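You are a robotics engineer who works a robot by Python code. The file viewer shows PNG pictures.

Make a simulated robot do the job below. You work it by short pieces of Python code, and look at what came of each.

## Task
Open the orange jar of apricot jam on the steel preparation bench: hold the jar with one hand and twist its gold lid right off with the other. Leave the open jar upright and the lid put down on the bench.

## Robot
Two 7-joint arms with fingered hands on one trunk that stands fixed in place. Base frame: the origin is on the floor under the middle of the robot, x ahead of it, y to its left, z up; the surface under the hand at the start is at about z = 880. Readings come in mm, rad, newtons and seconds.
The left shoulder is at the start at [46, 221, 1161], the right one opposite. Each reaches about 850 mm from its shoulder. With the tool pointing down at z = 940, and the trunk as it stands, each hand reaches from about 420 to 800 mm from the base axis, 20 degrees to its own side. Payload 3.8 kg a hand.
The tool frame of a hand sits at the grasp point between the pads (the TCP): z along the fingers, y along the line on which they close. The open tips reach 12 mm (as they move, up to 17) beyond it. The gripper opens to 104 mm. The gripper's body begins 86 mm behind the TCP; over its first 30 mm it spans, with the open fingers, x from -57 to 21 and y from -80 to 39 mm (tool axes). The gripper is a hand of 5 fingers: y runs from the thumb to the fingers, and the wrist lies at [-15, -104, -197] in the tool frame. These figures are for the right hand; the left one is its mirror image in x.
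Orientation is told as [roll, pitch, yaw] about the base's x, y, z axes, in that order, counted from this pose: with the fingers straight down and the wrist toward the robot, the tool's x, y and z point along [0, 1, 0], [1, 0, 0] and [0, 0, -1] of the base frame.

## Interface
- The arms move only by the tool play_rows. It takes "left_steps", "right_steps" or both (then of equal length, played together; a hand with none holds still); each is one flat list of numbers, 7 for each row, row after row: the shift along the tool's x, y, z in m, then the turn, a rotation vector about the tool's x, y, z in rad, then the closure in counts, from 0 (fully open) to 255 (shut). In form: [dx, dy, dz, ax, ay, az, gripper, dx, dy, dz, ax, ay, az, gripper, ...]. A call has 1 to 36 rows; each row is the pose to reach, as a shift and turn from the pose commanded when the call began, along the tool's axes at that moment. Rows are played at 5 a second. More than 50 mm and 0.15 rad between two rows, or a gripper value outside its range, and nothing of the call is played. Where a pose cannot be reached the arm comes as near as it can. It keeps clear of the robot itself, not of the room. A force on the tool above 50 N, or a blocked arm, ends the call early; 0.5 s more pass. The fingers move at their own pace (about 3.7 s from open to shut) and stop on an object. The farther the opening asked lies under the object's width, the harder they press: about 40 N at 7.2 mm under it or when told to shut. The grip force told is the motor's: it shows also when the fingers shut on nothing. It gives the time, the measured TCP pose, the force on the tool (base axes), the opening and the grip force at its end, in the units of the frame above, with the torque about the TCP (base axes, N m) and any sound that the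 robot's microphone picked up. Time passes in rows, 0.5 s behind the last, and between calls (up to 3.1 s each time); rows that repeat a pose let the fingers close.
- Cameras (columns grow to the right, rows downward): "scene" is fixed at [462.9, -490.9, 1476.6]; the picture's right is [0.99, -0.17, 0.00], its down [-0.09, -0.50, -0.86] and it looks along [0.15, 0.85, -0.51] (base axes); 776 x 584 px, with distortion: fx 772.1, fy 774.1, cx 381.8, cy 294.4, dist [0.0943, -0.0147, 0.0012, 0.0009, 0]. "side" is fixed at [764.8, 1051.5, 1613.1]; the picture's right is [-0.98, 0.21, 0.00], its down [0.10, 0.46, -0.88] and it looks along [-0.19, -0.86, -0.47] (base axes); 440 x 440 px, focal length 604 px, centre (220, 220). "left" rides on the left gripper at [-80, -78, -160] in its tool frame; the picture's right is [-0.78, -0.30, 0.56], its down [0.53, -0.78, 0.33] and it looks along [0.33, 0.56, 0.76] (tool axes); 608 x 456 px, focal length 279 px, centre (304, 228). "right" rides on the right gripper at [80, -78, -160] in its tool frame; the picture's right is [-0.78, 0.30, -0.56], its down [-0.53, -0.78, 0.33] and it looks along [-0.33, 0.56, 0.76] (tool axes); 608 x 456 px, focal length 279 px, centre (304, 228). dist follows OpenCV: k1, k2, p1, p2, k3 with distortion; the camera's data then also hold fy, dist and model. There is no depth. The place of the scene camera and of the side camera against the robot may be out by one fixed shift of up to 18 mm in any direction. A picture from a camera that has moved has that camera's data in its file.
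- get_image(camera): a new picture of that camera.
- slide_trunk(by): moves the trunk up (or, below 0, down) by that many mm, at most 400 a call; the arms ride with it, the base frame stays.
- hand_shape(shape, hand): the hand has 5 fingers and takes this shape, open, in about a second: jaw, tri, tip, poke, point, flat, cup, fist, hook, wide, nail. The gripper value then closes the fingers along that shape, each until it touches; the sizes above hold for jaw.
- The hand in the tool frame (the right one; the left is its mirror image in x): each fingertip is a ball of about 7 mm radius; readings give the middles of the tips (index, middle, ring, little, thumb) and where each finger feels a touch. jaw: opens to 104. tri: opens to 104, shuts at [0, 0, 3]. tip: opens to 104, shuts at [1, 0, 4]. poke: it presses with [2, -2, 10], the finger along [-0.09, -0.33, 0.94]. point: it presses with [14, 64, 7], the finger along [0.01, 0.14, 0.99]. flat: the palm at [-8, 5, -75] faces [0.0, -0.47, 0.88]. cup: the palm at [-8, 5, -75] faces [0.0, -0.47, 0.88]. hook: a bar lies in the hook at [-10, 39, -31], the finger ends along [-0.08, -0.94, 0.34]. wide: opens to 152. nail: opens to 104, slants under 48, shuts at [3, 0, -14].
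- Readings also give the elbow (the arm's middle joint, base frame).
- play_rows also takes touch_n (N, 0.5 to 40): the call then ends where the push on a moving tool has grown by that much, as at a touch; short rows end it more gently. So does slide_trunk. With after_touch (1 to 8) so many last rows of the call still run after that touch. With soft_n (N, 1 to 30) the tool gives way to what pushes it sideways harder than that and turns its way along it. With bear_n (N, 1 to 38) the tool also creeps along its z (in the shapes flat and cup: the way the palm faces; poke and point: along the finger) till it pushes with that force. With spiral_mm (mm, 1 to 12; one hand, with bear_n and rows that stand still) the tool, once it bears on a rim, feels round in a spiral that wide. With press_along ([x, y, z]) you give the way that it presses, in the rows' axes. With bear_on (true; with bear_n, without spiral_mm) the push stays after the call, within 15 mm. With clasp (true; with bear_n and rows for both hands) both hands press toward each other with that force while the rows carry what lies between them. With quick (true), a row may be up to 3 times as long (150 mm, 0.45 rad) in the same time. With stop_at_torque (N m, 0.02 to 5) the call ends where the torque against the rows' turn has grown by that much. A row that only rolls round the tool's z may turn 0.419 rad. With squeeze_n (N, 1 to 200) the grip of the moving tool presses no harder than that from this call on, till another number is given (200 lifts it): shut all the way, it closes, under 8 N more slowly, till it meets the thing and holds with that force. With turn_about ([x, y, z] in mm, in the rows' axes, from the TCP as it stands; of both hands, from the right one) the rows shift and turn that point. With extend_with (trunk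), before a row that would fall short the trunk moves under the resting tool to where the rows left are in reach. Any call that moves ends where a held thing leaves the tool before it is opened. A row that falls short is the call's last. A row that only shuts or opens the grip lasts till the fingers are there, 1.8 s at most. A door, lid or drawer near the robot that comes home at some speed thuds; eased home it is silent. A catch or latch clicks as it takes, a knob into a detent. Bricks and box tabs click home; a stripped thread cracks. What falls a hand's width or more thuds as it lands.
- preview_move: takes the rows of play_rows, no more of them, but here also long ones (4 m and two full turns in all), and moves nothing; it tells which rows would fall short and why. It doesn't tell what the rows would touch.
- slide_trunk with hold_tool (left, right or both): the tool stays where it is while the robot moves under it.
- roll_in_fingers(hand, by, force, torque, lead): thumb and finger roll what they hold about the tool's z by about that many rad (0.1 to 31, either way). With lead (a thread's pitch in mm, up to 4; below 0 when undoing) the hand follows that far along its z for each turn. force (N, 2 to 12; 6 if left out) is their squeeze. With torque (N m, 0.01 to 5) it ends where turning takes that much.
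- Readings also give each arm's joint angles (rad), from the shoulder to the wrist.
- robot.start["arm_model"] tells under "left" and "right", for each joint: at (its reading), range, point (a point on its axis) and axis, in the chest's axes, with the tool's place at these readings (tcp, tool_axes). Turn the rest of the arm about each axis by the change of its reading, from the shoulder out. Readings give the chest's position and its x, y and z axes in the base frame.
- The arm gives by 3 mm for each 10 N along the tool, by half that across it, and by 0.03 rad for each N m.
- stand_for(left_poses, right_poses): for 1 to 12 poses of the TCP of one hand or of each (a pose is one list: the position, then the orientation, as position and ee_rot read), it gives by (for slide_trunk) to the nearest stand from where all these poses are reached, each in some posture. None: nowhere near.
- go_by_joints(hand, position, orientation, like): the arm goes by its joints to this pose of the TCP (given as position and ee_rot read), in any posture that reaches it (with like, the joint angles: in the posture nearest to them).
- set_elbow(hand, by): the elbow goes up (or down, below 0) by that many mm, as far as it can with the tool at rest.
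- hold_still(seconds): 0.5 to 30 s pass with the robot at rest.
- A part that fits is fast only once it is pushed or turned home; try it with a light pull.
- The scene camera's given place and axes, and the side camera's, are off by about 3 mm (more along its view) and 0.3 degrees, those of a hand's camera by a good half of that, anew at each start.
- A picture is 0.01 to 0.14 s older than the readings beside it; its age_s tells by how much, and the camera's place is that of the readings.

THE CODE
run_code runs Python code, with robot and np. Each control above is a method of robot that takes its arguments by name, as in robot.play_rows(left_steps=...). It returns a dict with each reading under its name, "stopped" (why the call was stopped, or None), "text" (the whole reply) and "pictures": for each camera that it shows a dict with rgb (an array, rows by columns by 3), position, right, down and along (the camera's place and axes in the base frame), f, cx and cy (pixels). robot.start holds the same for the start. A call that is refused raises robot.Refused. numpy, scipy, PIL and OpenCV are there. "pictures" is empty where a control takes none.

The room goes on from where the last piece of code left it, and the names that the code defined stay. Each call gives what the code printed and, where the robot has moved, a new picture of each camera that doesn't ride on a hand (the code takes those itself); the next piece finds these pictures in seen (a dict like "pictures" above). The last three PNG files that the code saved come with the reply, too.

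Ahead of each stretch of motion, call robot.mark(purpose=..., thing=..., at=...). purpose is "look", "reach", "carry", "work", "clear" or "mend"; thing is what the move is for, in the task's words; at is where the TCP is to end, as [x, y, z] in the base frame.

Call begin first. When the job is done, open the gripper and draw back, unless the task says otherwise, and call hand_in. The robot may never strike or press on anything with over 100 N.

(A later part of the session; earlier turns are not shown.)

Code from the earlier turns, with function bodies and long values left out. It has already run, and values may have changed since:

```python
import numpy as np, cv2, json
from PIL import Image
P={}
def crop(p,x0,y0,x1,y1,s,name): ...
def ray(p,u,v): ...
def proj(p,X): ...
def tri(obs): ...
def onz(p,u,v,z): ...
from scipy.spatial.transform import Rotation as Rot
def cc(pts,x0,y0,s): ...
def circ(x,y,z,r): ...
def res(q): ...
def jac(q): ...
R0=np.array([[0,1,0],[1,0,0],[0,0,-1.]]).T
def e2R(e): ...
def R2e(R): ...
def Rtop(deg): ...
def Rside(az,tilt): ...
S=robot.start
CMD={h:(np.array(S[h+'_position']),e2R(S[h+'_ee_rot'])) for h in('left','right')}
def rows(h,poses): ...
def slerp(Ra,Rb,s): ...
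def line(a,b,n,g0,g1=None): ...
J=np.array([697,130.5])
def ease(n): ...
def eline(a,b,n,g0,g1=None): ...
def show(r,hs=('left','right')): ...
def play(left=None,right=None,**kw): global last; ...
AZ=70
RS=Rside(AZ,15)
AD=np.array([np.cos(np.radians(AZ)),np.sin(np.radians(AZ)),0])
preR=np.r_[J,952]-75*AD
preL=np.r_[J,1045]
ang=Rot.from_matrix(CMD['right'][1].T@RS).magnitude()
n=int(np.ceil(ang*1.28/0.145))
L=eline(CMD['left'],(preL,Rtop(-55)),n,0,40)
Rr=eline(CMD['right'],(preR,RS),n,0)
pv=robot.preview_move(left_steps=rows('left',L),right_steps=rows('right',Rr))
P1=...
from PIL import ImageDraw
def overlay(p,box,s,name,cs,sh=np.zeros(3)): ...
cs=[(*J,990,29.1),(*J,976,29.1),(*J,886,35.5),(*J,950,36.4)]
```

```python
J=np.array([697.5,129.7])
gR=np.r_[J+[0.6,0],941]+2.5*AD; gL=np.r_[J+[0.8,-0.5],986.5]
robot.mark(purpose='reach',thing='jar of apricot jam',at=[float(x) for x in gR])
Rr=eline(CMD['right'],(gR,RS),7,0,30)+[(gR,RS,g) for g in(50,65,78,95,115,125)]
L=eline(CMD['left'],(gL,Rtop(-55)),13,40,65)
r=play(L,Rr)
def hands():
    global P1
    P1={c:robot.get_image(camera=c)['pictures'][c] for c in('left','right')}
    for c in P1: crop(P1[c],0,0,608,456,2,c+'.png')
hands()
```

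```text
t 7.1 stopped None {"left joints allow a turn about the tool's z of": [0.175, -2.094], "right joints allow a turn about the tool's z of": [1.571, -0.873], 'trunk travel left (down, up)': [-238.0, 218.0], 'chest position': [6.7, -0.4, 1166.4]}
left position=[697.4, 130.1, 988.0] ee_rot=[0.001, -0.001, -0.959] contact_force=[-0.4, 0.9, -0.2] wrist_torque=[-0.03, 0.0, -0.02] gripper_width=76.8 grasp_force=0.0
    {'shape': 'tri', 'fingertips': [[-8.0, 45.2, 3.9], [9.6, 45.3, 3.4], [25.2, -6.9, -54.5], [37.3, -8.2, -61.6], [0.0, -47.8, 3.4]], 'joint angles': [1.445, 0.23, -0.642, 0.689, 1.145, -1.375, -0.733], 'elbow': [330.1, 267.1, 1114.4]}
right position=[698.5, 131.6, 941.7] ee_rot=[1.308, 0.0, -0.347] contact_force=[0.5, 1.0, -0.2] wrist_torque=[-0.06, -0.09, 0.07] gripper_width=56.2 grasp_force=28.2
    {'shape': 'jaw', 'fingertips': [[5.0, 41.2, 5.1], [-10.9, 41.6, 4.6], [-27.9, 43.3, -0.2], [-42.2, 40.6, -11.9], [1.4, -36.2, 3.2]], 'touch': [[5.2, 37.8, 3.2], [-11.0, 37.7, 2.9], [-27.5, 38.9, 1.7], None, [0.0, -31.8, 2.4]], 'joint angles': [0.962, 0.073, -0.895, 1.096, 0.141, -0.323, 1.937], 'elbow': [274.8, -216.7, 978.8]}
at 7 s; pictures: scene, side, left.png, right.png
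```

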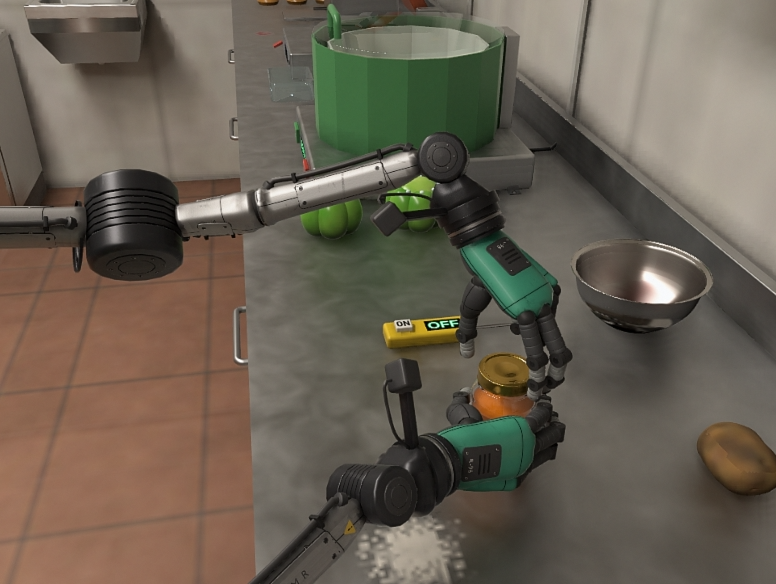

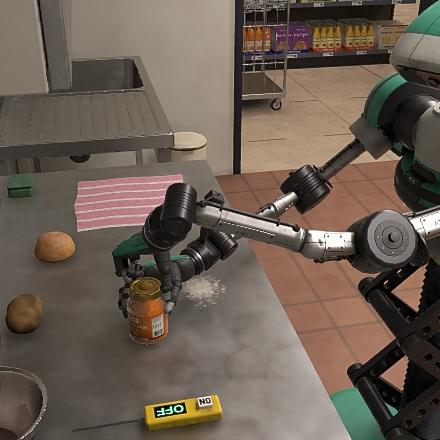

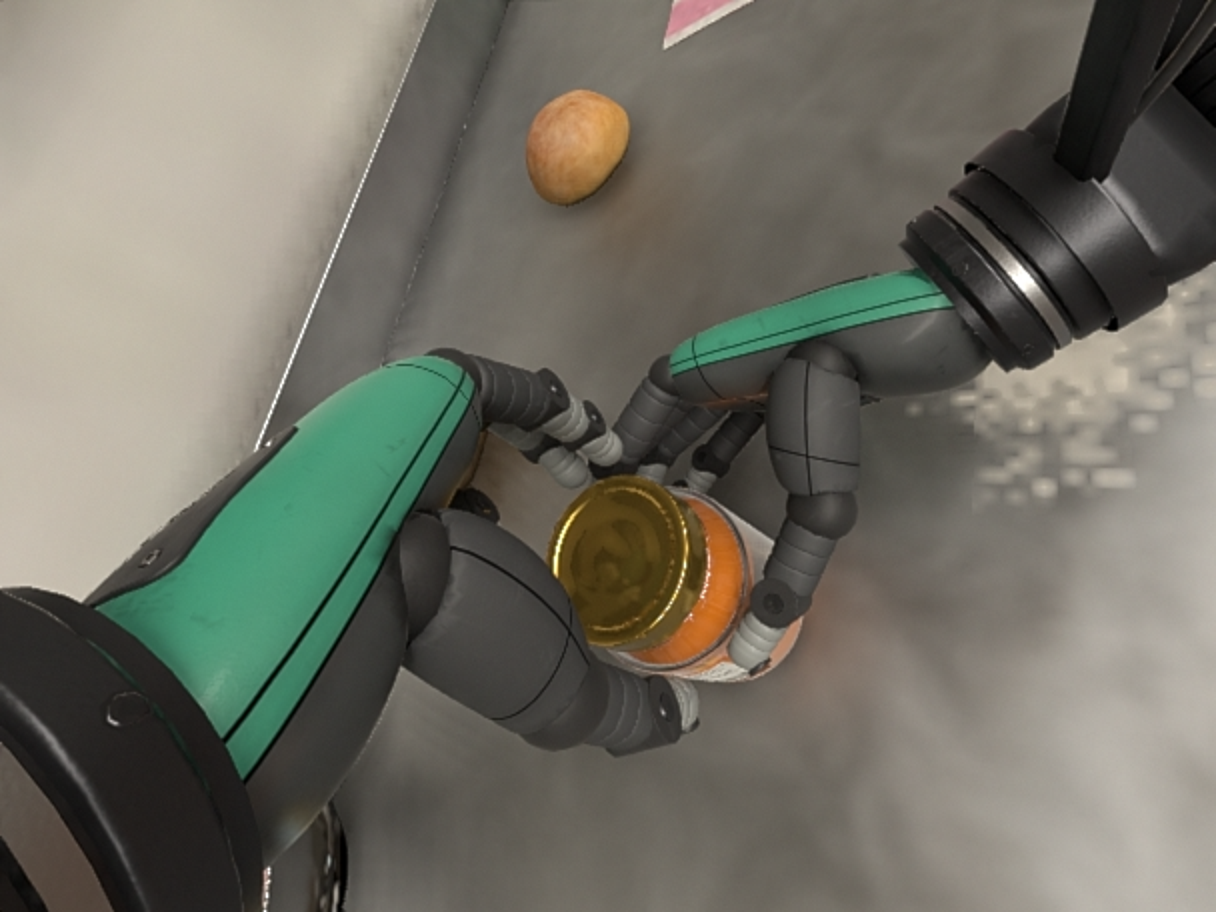

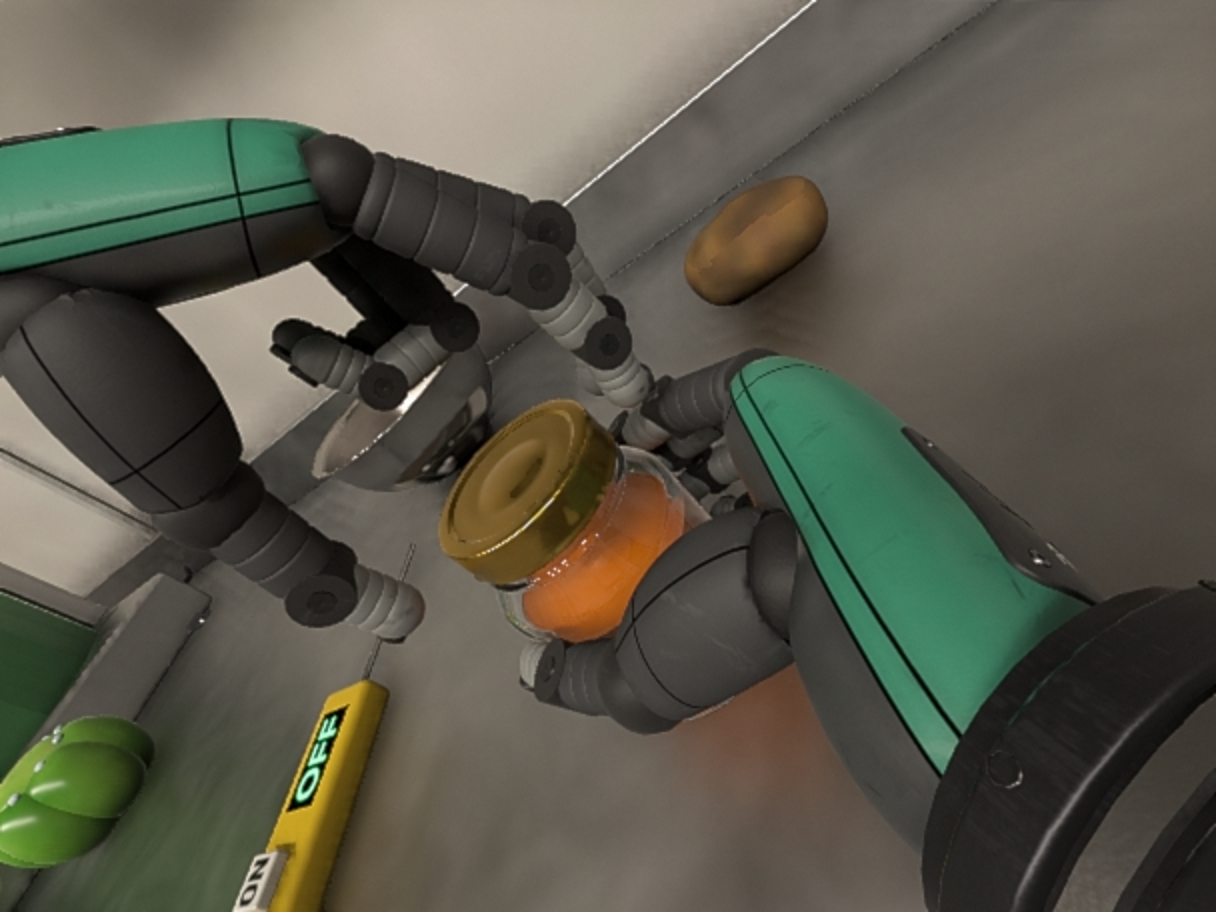

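```python
J2=J+[2.2,-0.8]
cs=[(*J2,989.5,28.8),(*J2,975,28.8),(*J2,886,35.2),(*J2,950,36)]
overlay(P1['left'],(265,225,415,355),7,'a.png',cs);overlay(P1['right'],(200,180,370,345),6,'b.png',cs)
a=crop(P['scene'],460,340,550,420,7,'c.png');b=crop(seen['scene'],460,340,550,420,7,'c.png')
Image.fromarray(np.vstack([a,b])).save('c.png')
```

```text
at 7 s; pictures: a.png, b.png, c.png
```

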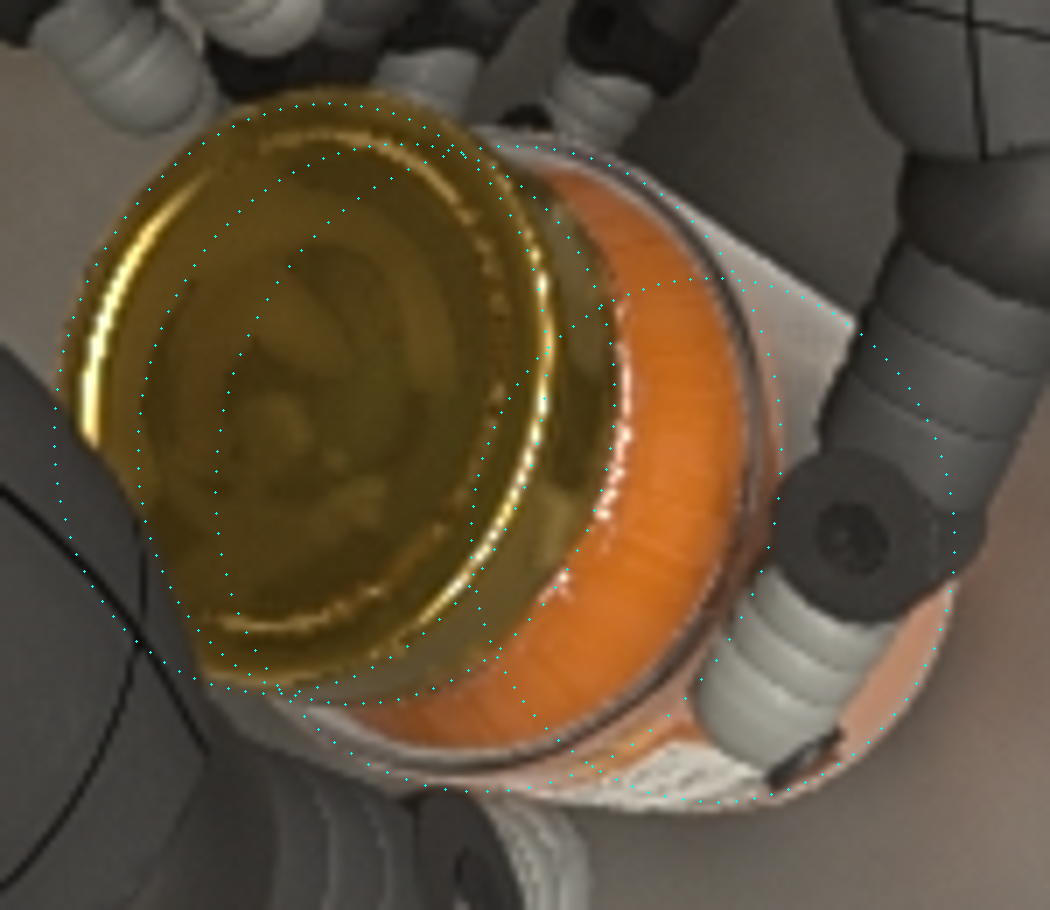

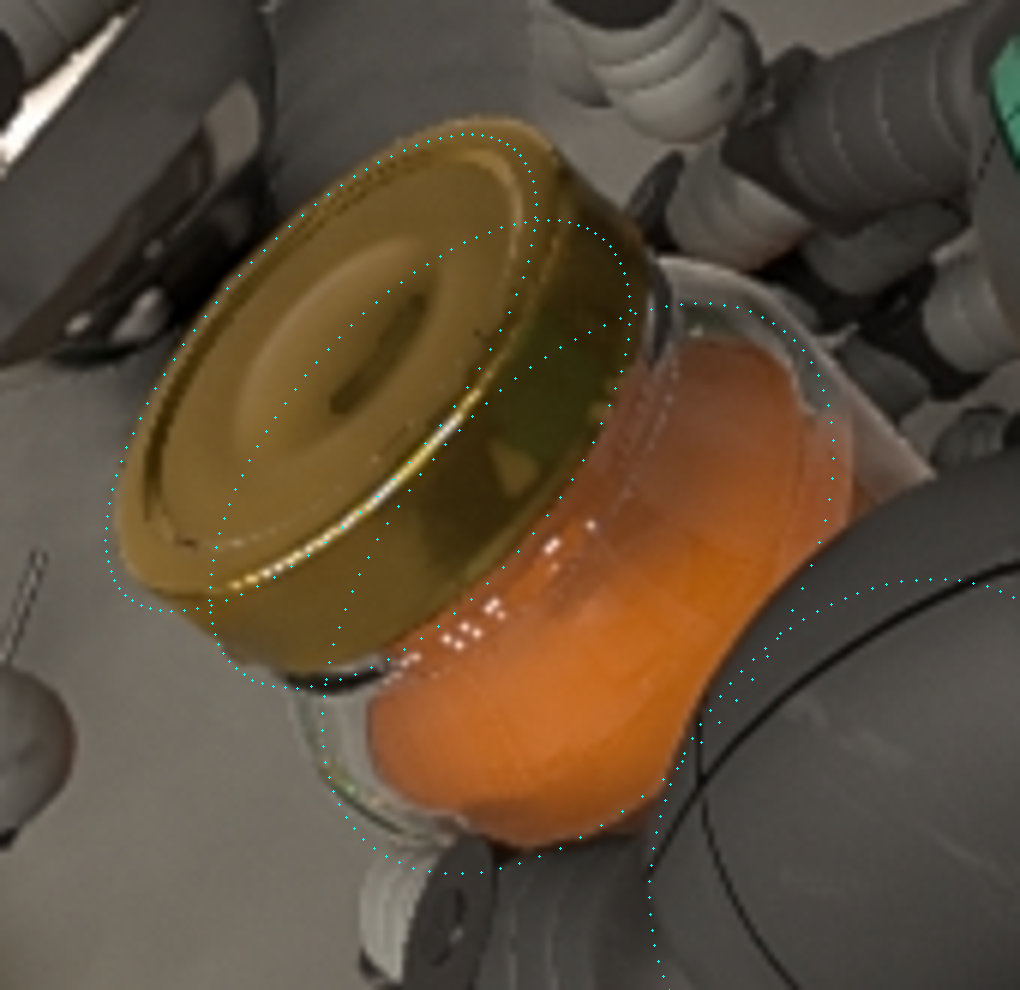

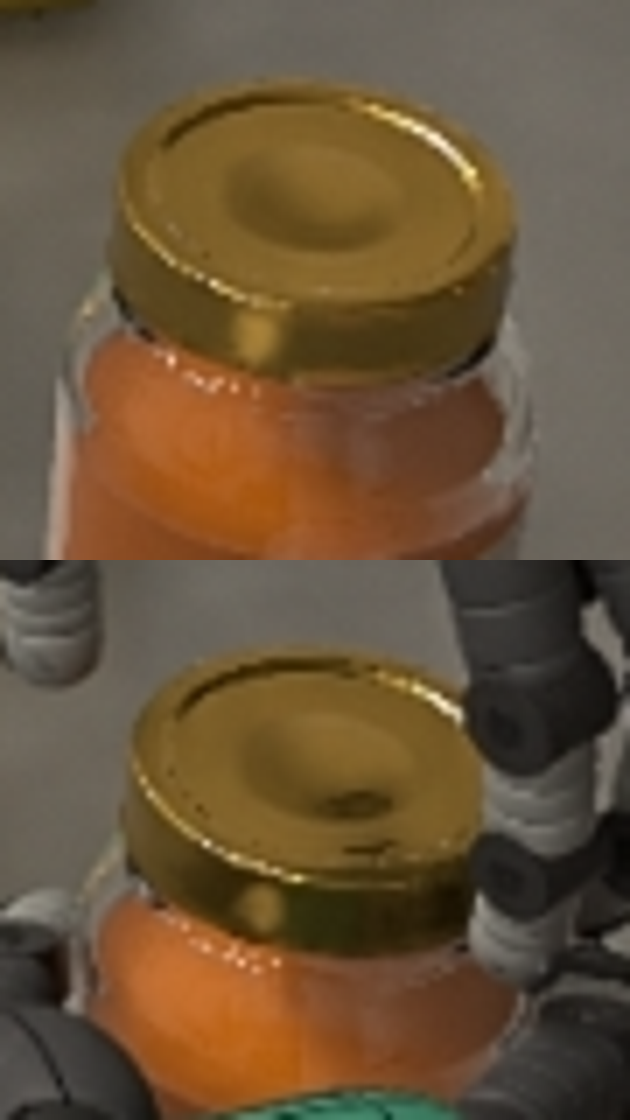

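```python
gL=np.array([701.3,127.0,985.0])
robot.mark(purpose='reach',thing='gold lid',at=[float(x) for x in gL])
L=[(gL,Rtop(-55),g) for g in(85,105,125,255)]
Rr=[(gR,RS,255)]*4
r=play(L,Rr); hands()
```

```text
t 9.2 stopped None {"left joints allow a turn about the tool's z of": [0.0, -1.92], "right joints allow a turn about the tool's z of": [1.571, -0.873], 'trunk travel left (down, up)': [-238.0, 218.0], 'chest position': [6.4, -0.4, 1166.4]}
left position=[701.7, 127.6, 984.2] ee_rot=[0.0, 0.004, -0.958] contact_force=[-1.5, 1.7, 0.0] wrist_torque=[0.11, 0.08, -0.01] gripper_width=43.2 grasp_force=39.9
    {'mean force': [-1.67, 1.35, -0.15], 'shape': 'tri', 'fingertips': [[-8.0, 33.5, 3.7], [8.9, 33.5, 4.3], [23.9, -6.5, -62.0], [35.7, -7.4, -68.0], [-1.1, -33.9, 3.1]], 'touch': [[-6.7, 29.9, 2.7], [8.8, 29.0, 2.7], None, None, [-0.6, -29.5, 2.8]], 'joint angles': [1.463, 0.209, -0.646, 0.641, 1.14, -1.367, -0.749], 'elbow': [334.5, 263.5, 1115.4]}
right position=[698.7, 131.3, 941.7] ee_rot=[1.309, 0.001, -0.35] contact_force=[2.6, -0.9, 1.4] wrist_torque=[-0.11, -0.1, -0.03] gripper_width=52.4 grasp_force=40.2
    {'mean force': [1.78, -1.24, 0.67], 'shape': 'jaw', 'fingertips': [[5.4, 40.3, 3.6], [-11.2, 40.1, 4.2], [-27.8, 42.2, 0.5], [-43.8, 35.1, -12.4], [0.8, -36.5, 3.0]], 'touch': [[5.2, 36.5, 3.8], [-12.1, 36.4, 3.5], [-27.6, 36.6, 0.9], [-41.3, 30.0, -10.9], [0.6, -34.5, 1.1]], 'joint angles': [0.962, 0.072, -0.895, 1.096, 0.141, -0.325, 1.937], 'elbow': [274.8, -216.7, 978.8]}
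at 9 s; pictures: scene, side, left.png, right.png
```

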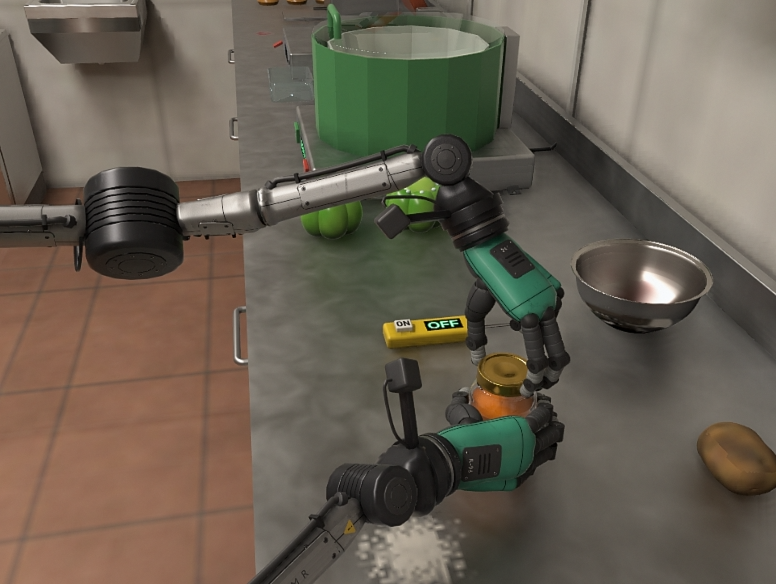

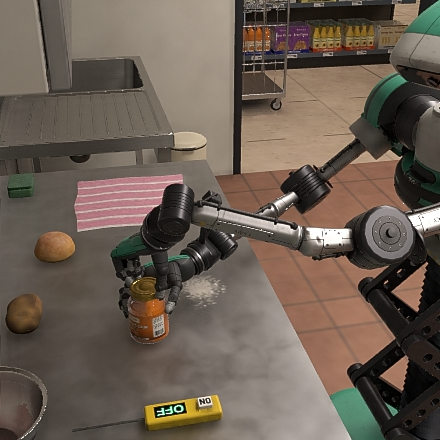

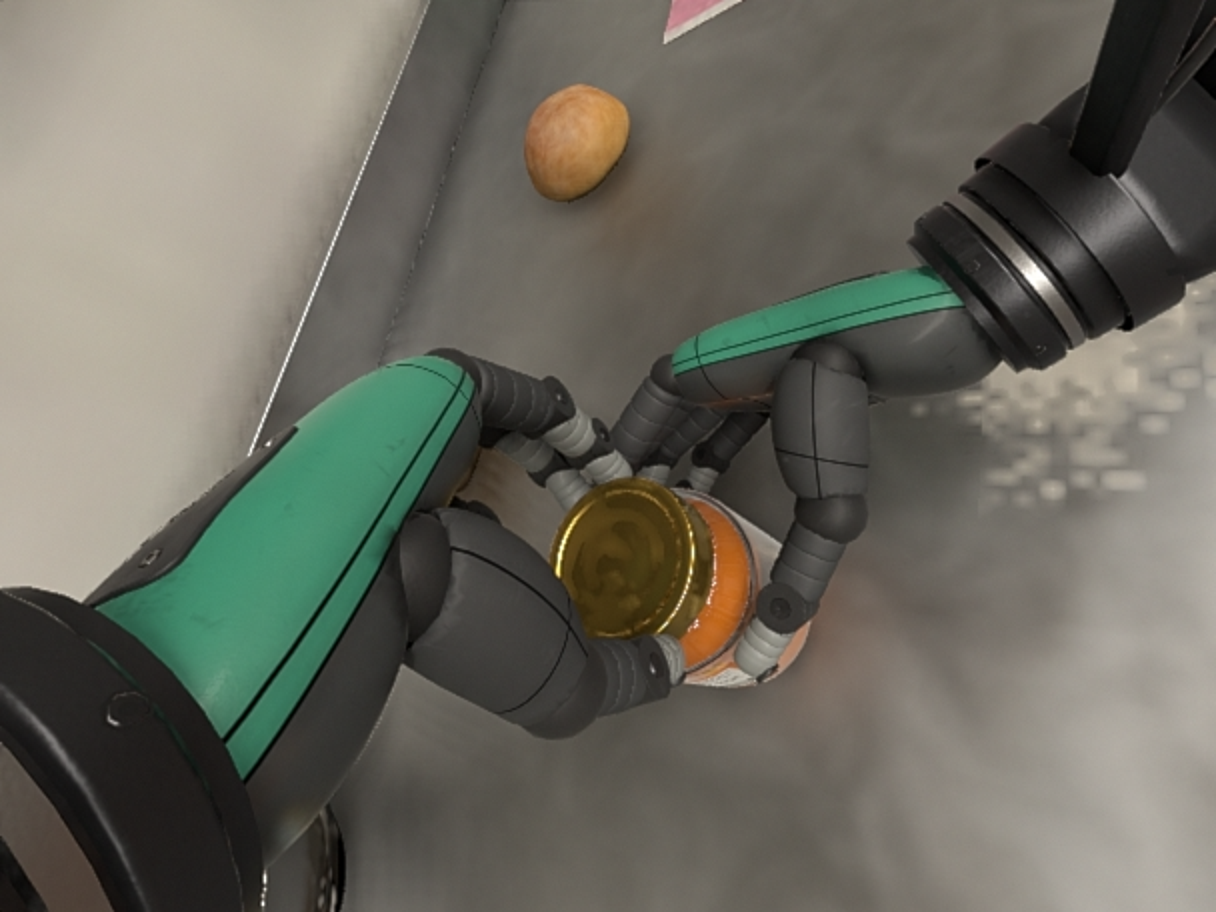

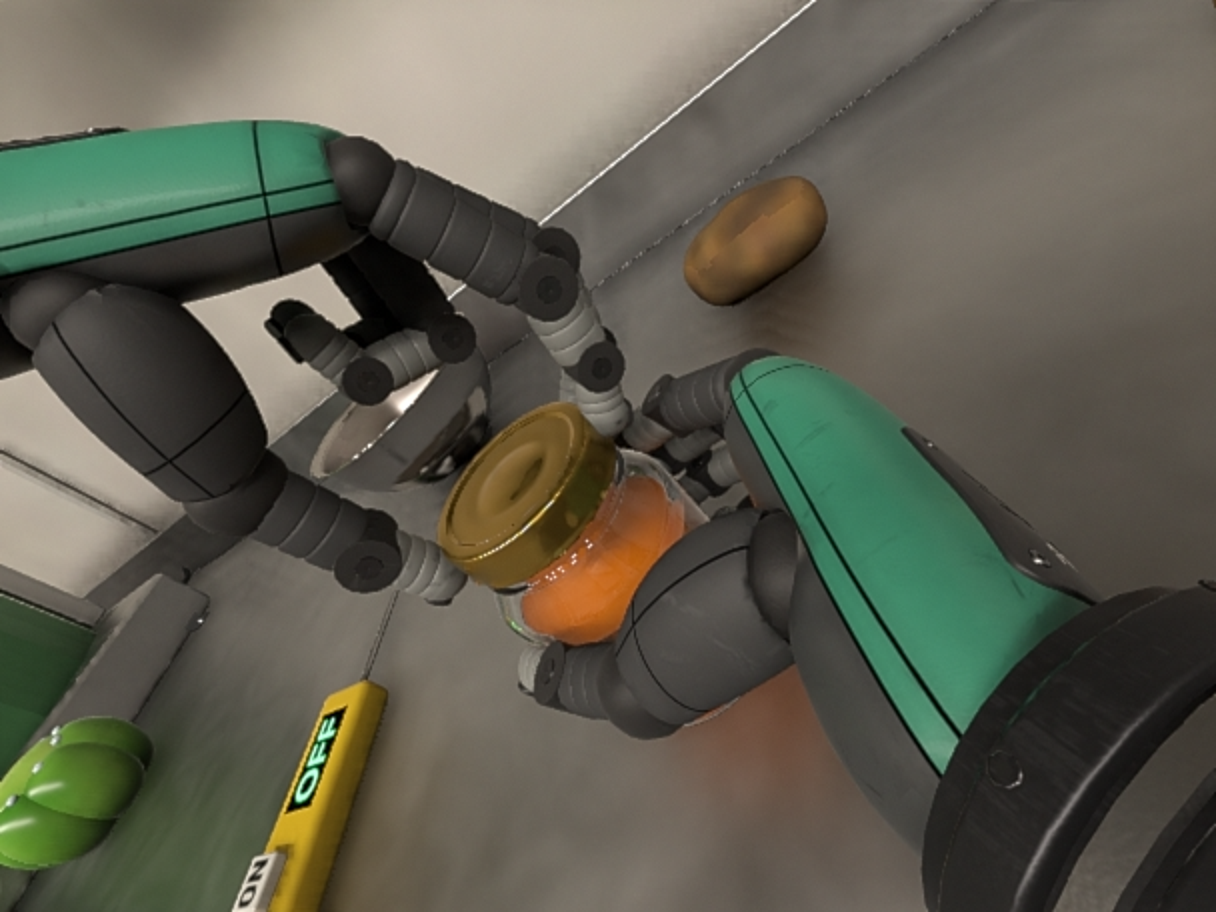

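```python
C=np.array([700.8,127.6])
angs=[-52,-48,-43,-37,-30,-22,-14,-6,2,10,18,26,34,42,50,56,60]
L=[(np.r_[C,985+1.0*(a+55)/115],Rtop(a),255) for a in angs]
pv=robot.preview_move(left_steps=rows('left',L)); print(pv['text'])
before=dict(seen)
if 'every row is in reach' in pv['text']:
    robot.mark(purpose='work',thing='gold lid',at=[float(x) for x in L[-1][0]])
    r=play(L,stop_at_torque=2.8); hands()
    now=robot.get_image(camera='side')['pictures']['side']
    Image.fromarray(np.hstack([crop(p,110,260,190,355,7,'c.png') for p in(before['side'],now)])).save('c.png')
```

```text
every row is in reach
left fingertips at the last pose, as now bent (base frame): [[724.0, 152.0, 982.0], [710.0, 161.0, 982.0], [677.0, 134.0, 1048.0], [666.0, 140.0, 1054.0], [685.0, 98.0, 983.0]]
t 13.1 stopped None {"left joints allow a turn about the tool's z of": [2.094, 0.0], 'trunk travel left (down, up)': [-238.0, 218.0], 'chest position': [7.5, -0.4, 1164.4]}
left position=[702.2, 127.0, 985.4] ee_rot=[0.0, 0.005, 1.043] contact_force=[-1.7, -4.1, 0.4] wrist_torque=[-0.01, 0.0, -0.05] gripper_width=39.8 grasp_force=40.3
    {'shape': 'tri', 'fingertips': [[-9.9, 30.6, 4.5], [7.8, 34.2, 5.0], [24.8, -3.9, -66.6], [37.1, -5.9, -69.8], [4.0, -33.7, 2.2]], 'touch': [[-8.3, 27.9, 2.9], [7.7, 29.8, 2.3], None, None, [3.7, -29.5, 1.9]], 'joint angles': [1.573, -0.091, -0.904, 0.485, 0.26, -1.681, 1.417], 'elbow': [334.0, 172.7, 1141.4]}
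right position=[697.8, 134.5, 941.2] ee_rot=[1.306, 0.002, -0.342] contact_force=[0.9, 3.7, -0.4] wrist_torque=[-0.16, 0.0, 0.04] gripper_width=52.4 grasp_force=40.3
    {'shape': 'jaw', 'fingertips': [[6.0, 38.7, 3.7], [-11.2, 40.1, 4.2], [-26.6, 41.0, 0.2], [-42.3, 37.6, -11.5], [0.3, -36.3, 2.6]], 'touch': [[5.7, 35.6, 1.2], [-12.1, 35.5, 2.6], [-27.0, 36.8, 1.2], [-41.9, 32.5, -11.1], [-0.1, -32.8, -4.4]], 'joint angles': [0.965, 0.07, -0.901, 1.096, 0.145, -0.328, 1.936], 'elbow': [277.8, -218.6, 976.4]}
at 13 s; pictures: scene, side, left.png, right.png, c.png
```

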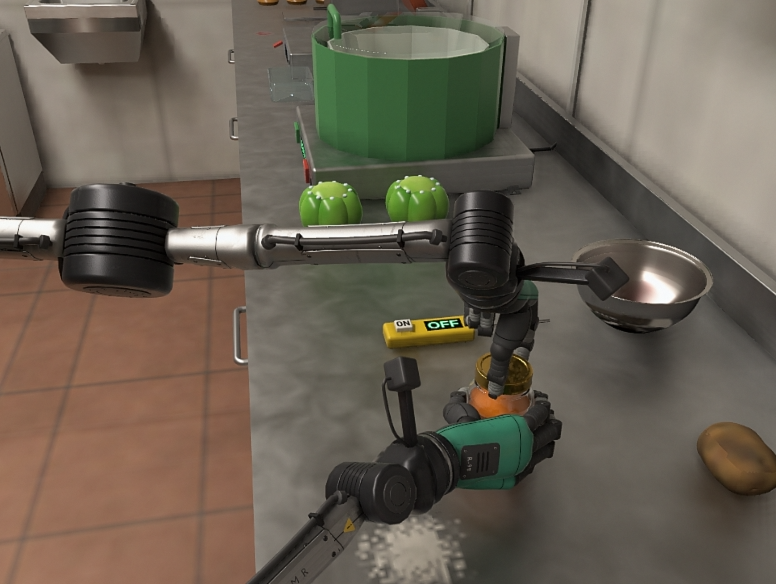

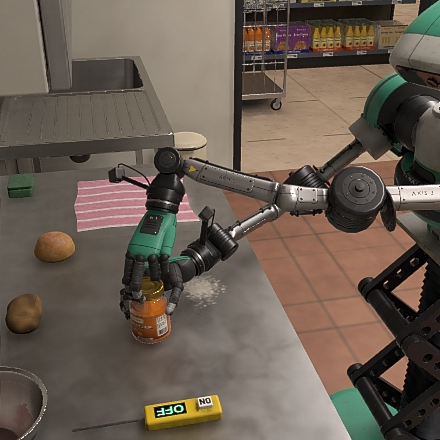

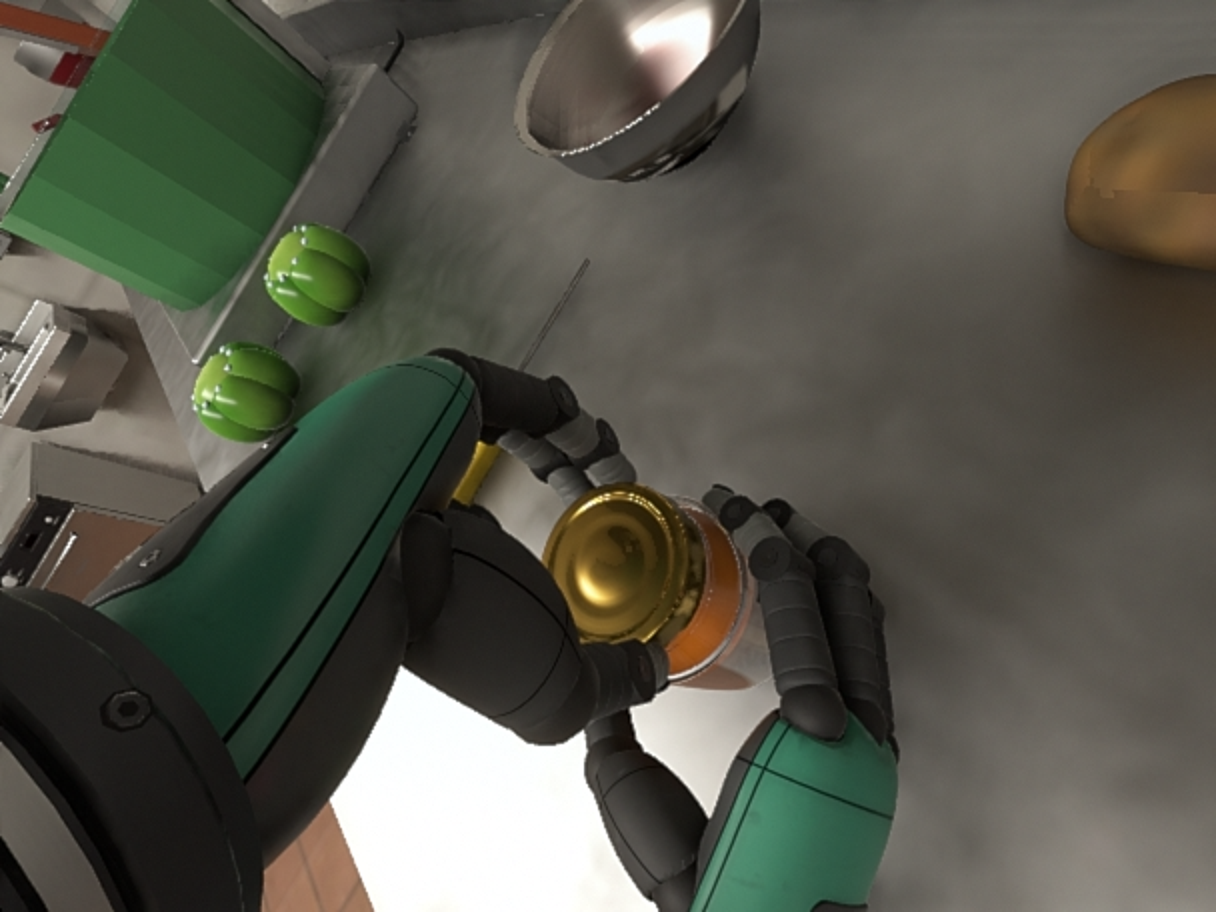

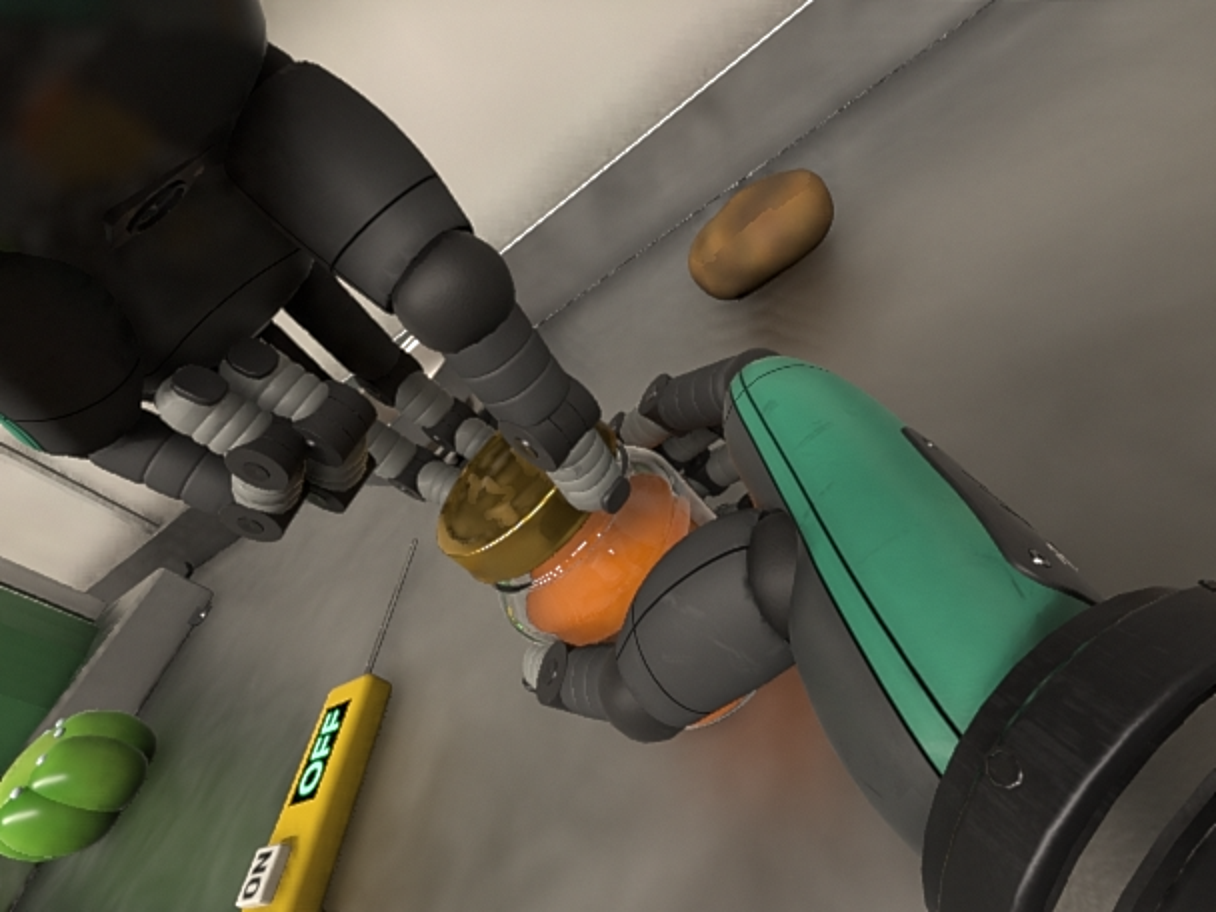

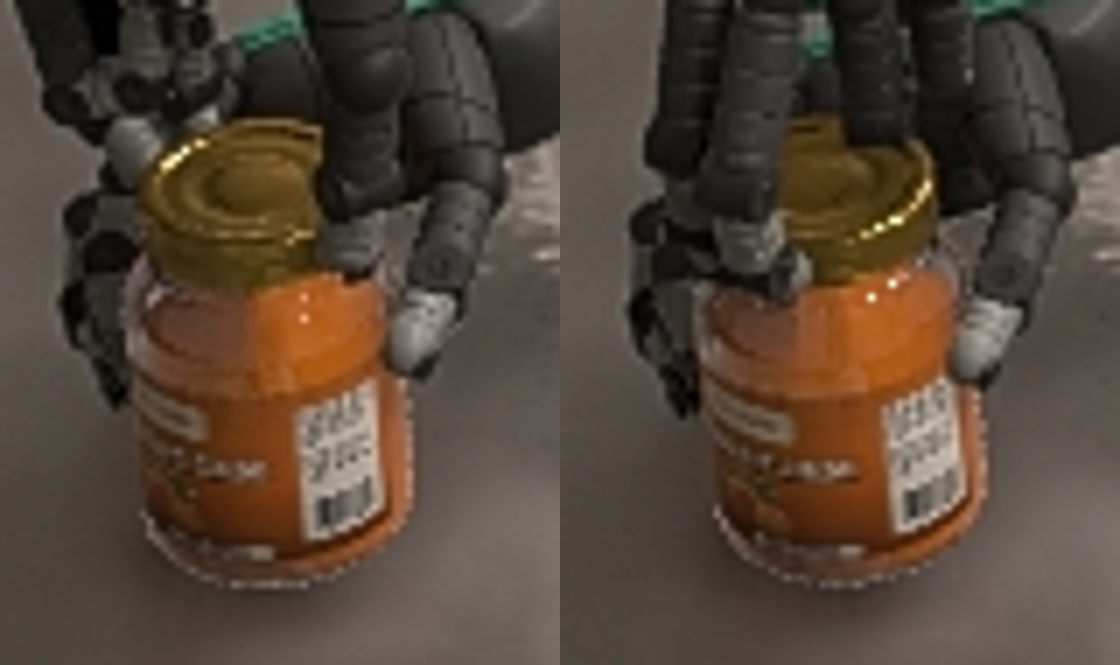

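```python
def regrip(z,a0,a1=-55):
    p0=CMD['left'][0]; p1=np.r_[C,z]
    L=[(p0,Rtop(a0),72)]
    # small first row carries the shift, the others only roll
    L+=[(p1,Rtop(a0-7),72)]
    L+=[(p1,Rtop(a0-7+(a1-a0+7)*s),72) for s in(0.15,0.34,0.54,0.74,0.9,1.0)]
    L+=[(p1,Rtop(a1),255)]
    robot.mark(purpose='reach',thing='gold lid',at=[float(x) for x in p1])
    return play(L)
def twist(z0,rise,pull,a0=-55,a1=60):
    n=int(np.ceil((a1-a0)/8.3))+1
    w=np.ones(n);w[0]=w[-1]=0.55; s=np.cumsum(w)/w.sum()
    L=[(np.r_[C,z0+rise*x+pull*max(0,(x-0.7)/0.3)],Rtop(a0+(a1-a0)*x),255) for x in s]
    robot.mark(purpose='work',thing='gold lid',at=[float(x) for x in L[-1][0]])
    return play(L,stop_at_torque=1.5)
r=regrip(986.3,60)
t=r.get('left_touch')
if not r['stopped'] and t and t[0] and t[1] and t[4] and np.linalg.norm(r['left_contact_force'])<10:
    r=twist(986.3,1.0,2.2)
hands()
```

```text
t 19.4 stopped None {"left joints allow a turn about the tool's z of": [0.0, -1.92], 'trunk travel left (down, up)': [-238.0, 219.0], 'chest position': [8.7, -0.7, 1164.7]}
left position=[701.5, 128.3, 985.6] ee_rot=[-0.003, 0.003, -0.957] contact_force=[1.2, 1.5, -2.4] wrist_torque=[0.08, 0.05, 0.07] gripper_width=42.6 grasp_force=40.4
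    {'shape': 'tri', 'fingertips': [[-9.7, 36.0, 3.7], [8.7, 34.6, 3.6], [25.4, -5.2, -64.4], [37.1, -5.9, -69.8], [-0.3, -31.1, 3.0]], 'touch': [[-9.0, 32.9, 3.4], [7.3, 30.9, 3.0], None, None, [-0.3, -27.7, 2.7]], 'joint angles': [1.482, 0.23, -0.714, 0.646, 1.208, -1.353, -0.737], 'elbow': [332.7, 269.5, 1119.6]}
right position=[698.6, 130.9, 940.8] ee_rot=[1.31, 0.002, -0.351] contact_force=[-1.5, -0.6, 1.0] wrist_torque=[0.0, -0.15, -0.02] gripper_width=52.4 grasp_force=40.3
    {'shape': 'jaw', 'fingertips': [[6.2, 38.2, 3.6], [-10.8, 39.8, 3.9], [-26.7, 41.1, -0.7], [-41.9, 36.3, -12.2], [0.4, -36.2, 2.7]], 'touch': [[5.6, 34.9, 2.0], [-10.2, 35.7, 3.1], [-26.9, 35.7, -0.4], [-41.9, 31.9, -11.7], [-0.3, -33.8, -3.2]], 'joint angles': [0.958, 0.073, -0.89, 1.105, 0.134, -0.328, 1.939], 'elbow': [274.6, -218.3, 978.9]}
t 22.9 stopped None {"left joints allow a turn about the tool's z of": [2.094, 0.0], 'trunk travel left (down, up)': [-238.0, 219.0], 'chest position': [7.5, 0.4, 1166.3]}
left position=[699.1, 125.9, 986.5] ee_rot=[0.002, -0.003, 1.045] contact_force=[-6.8, -1.1, -2.9] wrist_torque=[0.04, 0.05, -0.02] gripper_width=41.7 grasp_force=40.1
    {'shape': 'tri', 'fingertips': [[-9.2, 33.9, 4.1], [9.7, 31.9, 2.8], [25.0, -5.6, -66.2], [37.1, -4.9, -71.3], [-1.2, -33.3, 2.8]], 'touch': [[-7.1, 29.7, 3.4], [8.6, 28.3, 3.4], None, None, [-2.6, -28.9, 3.4]], 'joint angles': [1.581, -0.068, -0.986, 0.517, 0.337, -1.695, 1.443], 'elbow': [336.6, 176.1, 1144.5]}
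right position=[701.1, 132.3, 940.9] ee_rot=[1.307, 0.009, -0.345] contact_force=[7.0, 0.6, 0.3] wrist_torque=[-0.03, 0.23, 0.11] gripper_width=52.8 grasp_force=39.9
    {'shape': 'jaw', 'fingertips': [[6.2, 39.1, 4.2], [-10.0, 38.9, 3.0], [-26.7, 41.1, -0.7], [-42.1, 36.0, -13.7], [1.7, -36.2, 2.8]], 'touch': [[6.7, 36.5, 1.6], [-9.4, 36.3, 1.8], [-27.4, 35.7, -0.3], [-40.8, 30.9, -12.1], [0.6, -34.1, -3.8]], 'joint angles': [0.972, 0.073, -0.906, 1.087, 0.161, -0.326, 1.936], 'elbow': [277.5, -219.8, 979.8]}
at 23 s; pictures: scene, side, left.png, right.png
```

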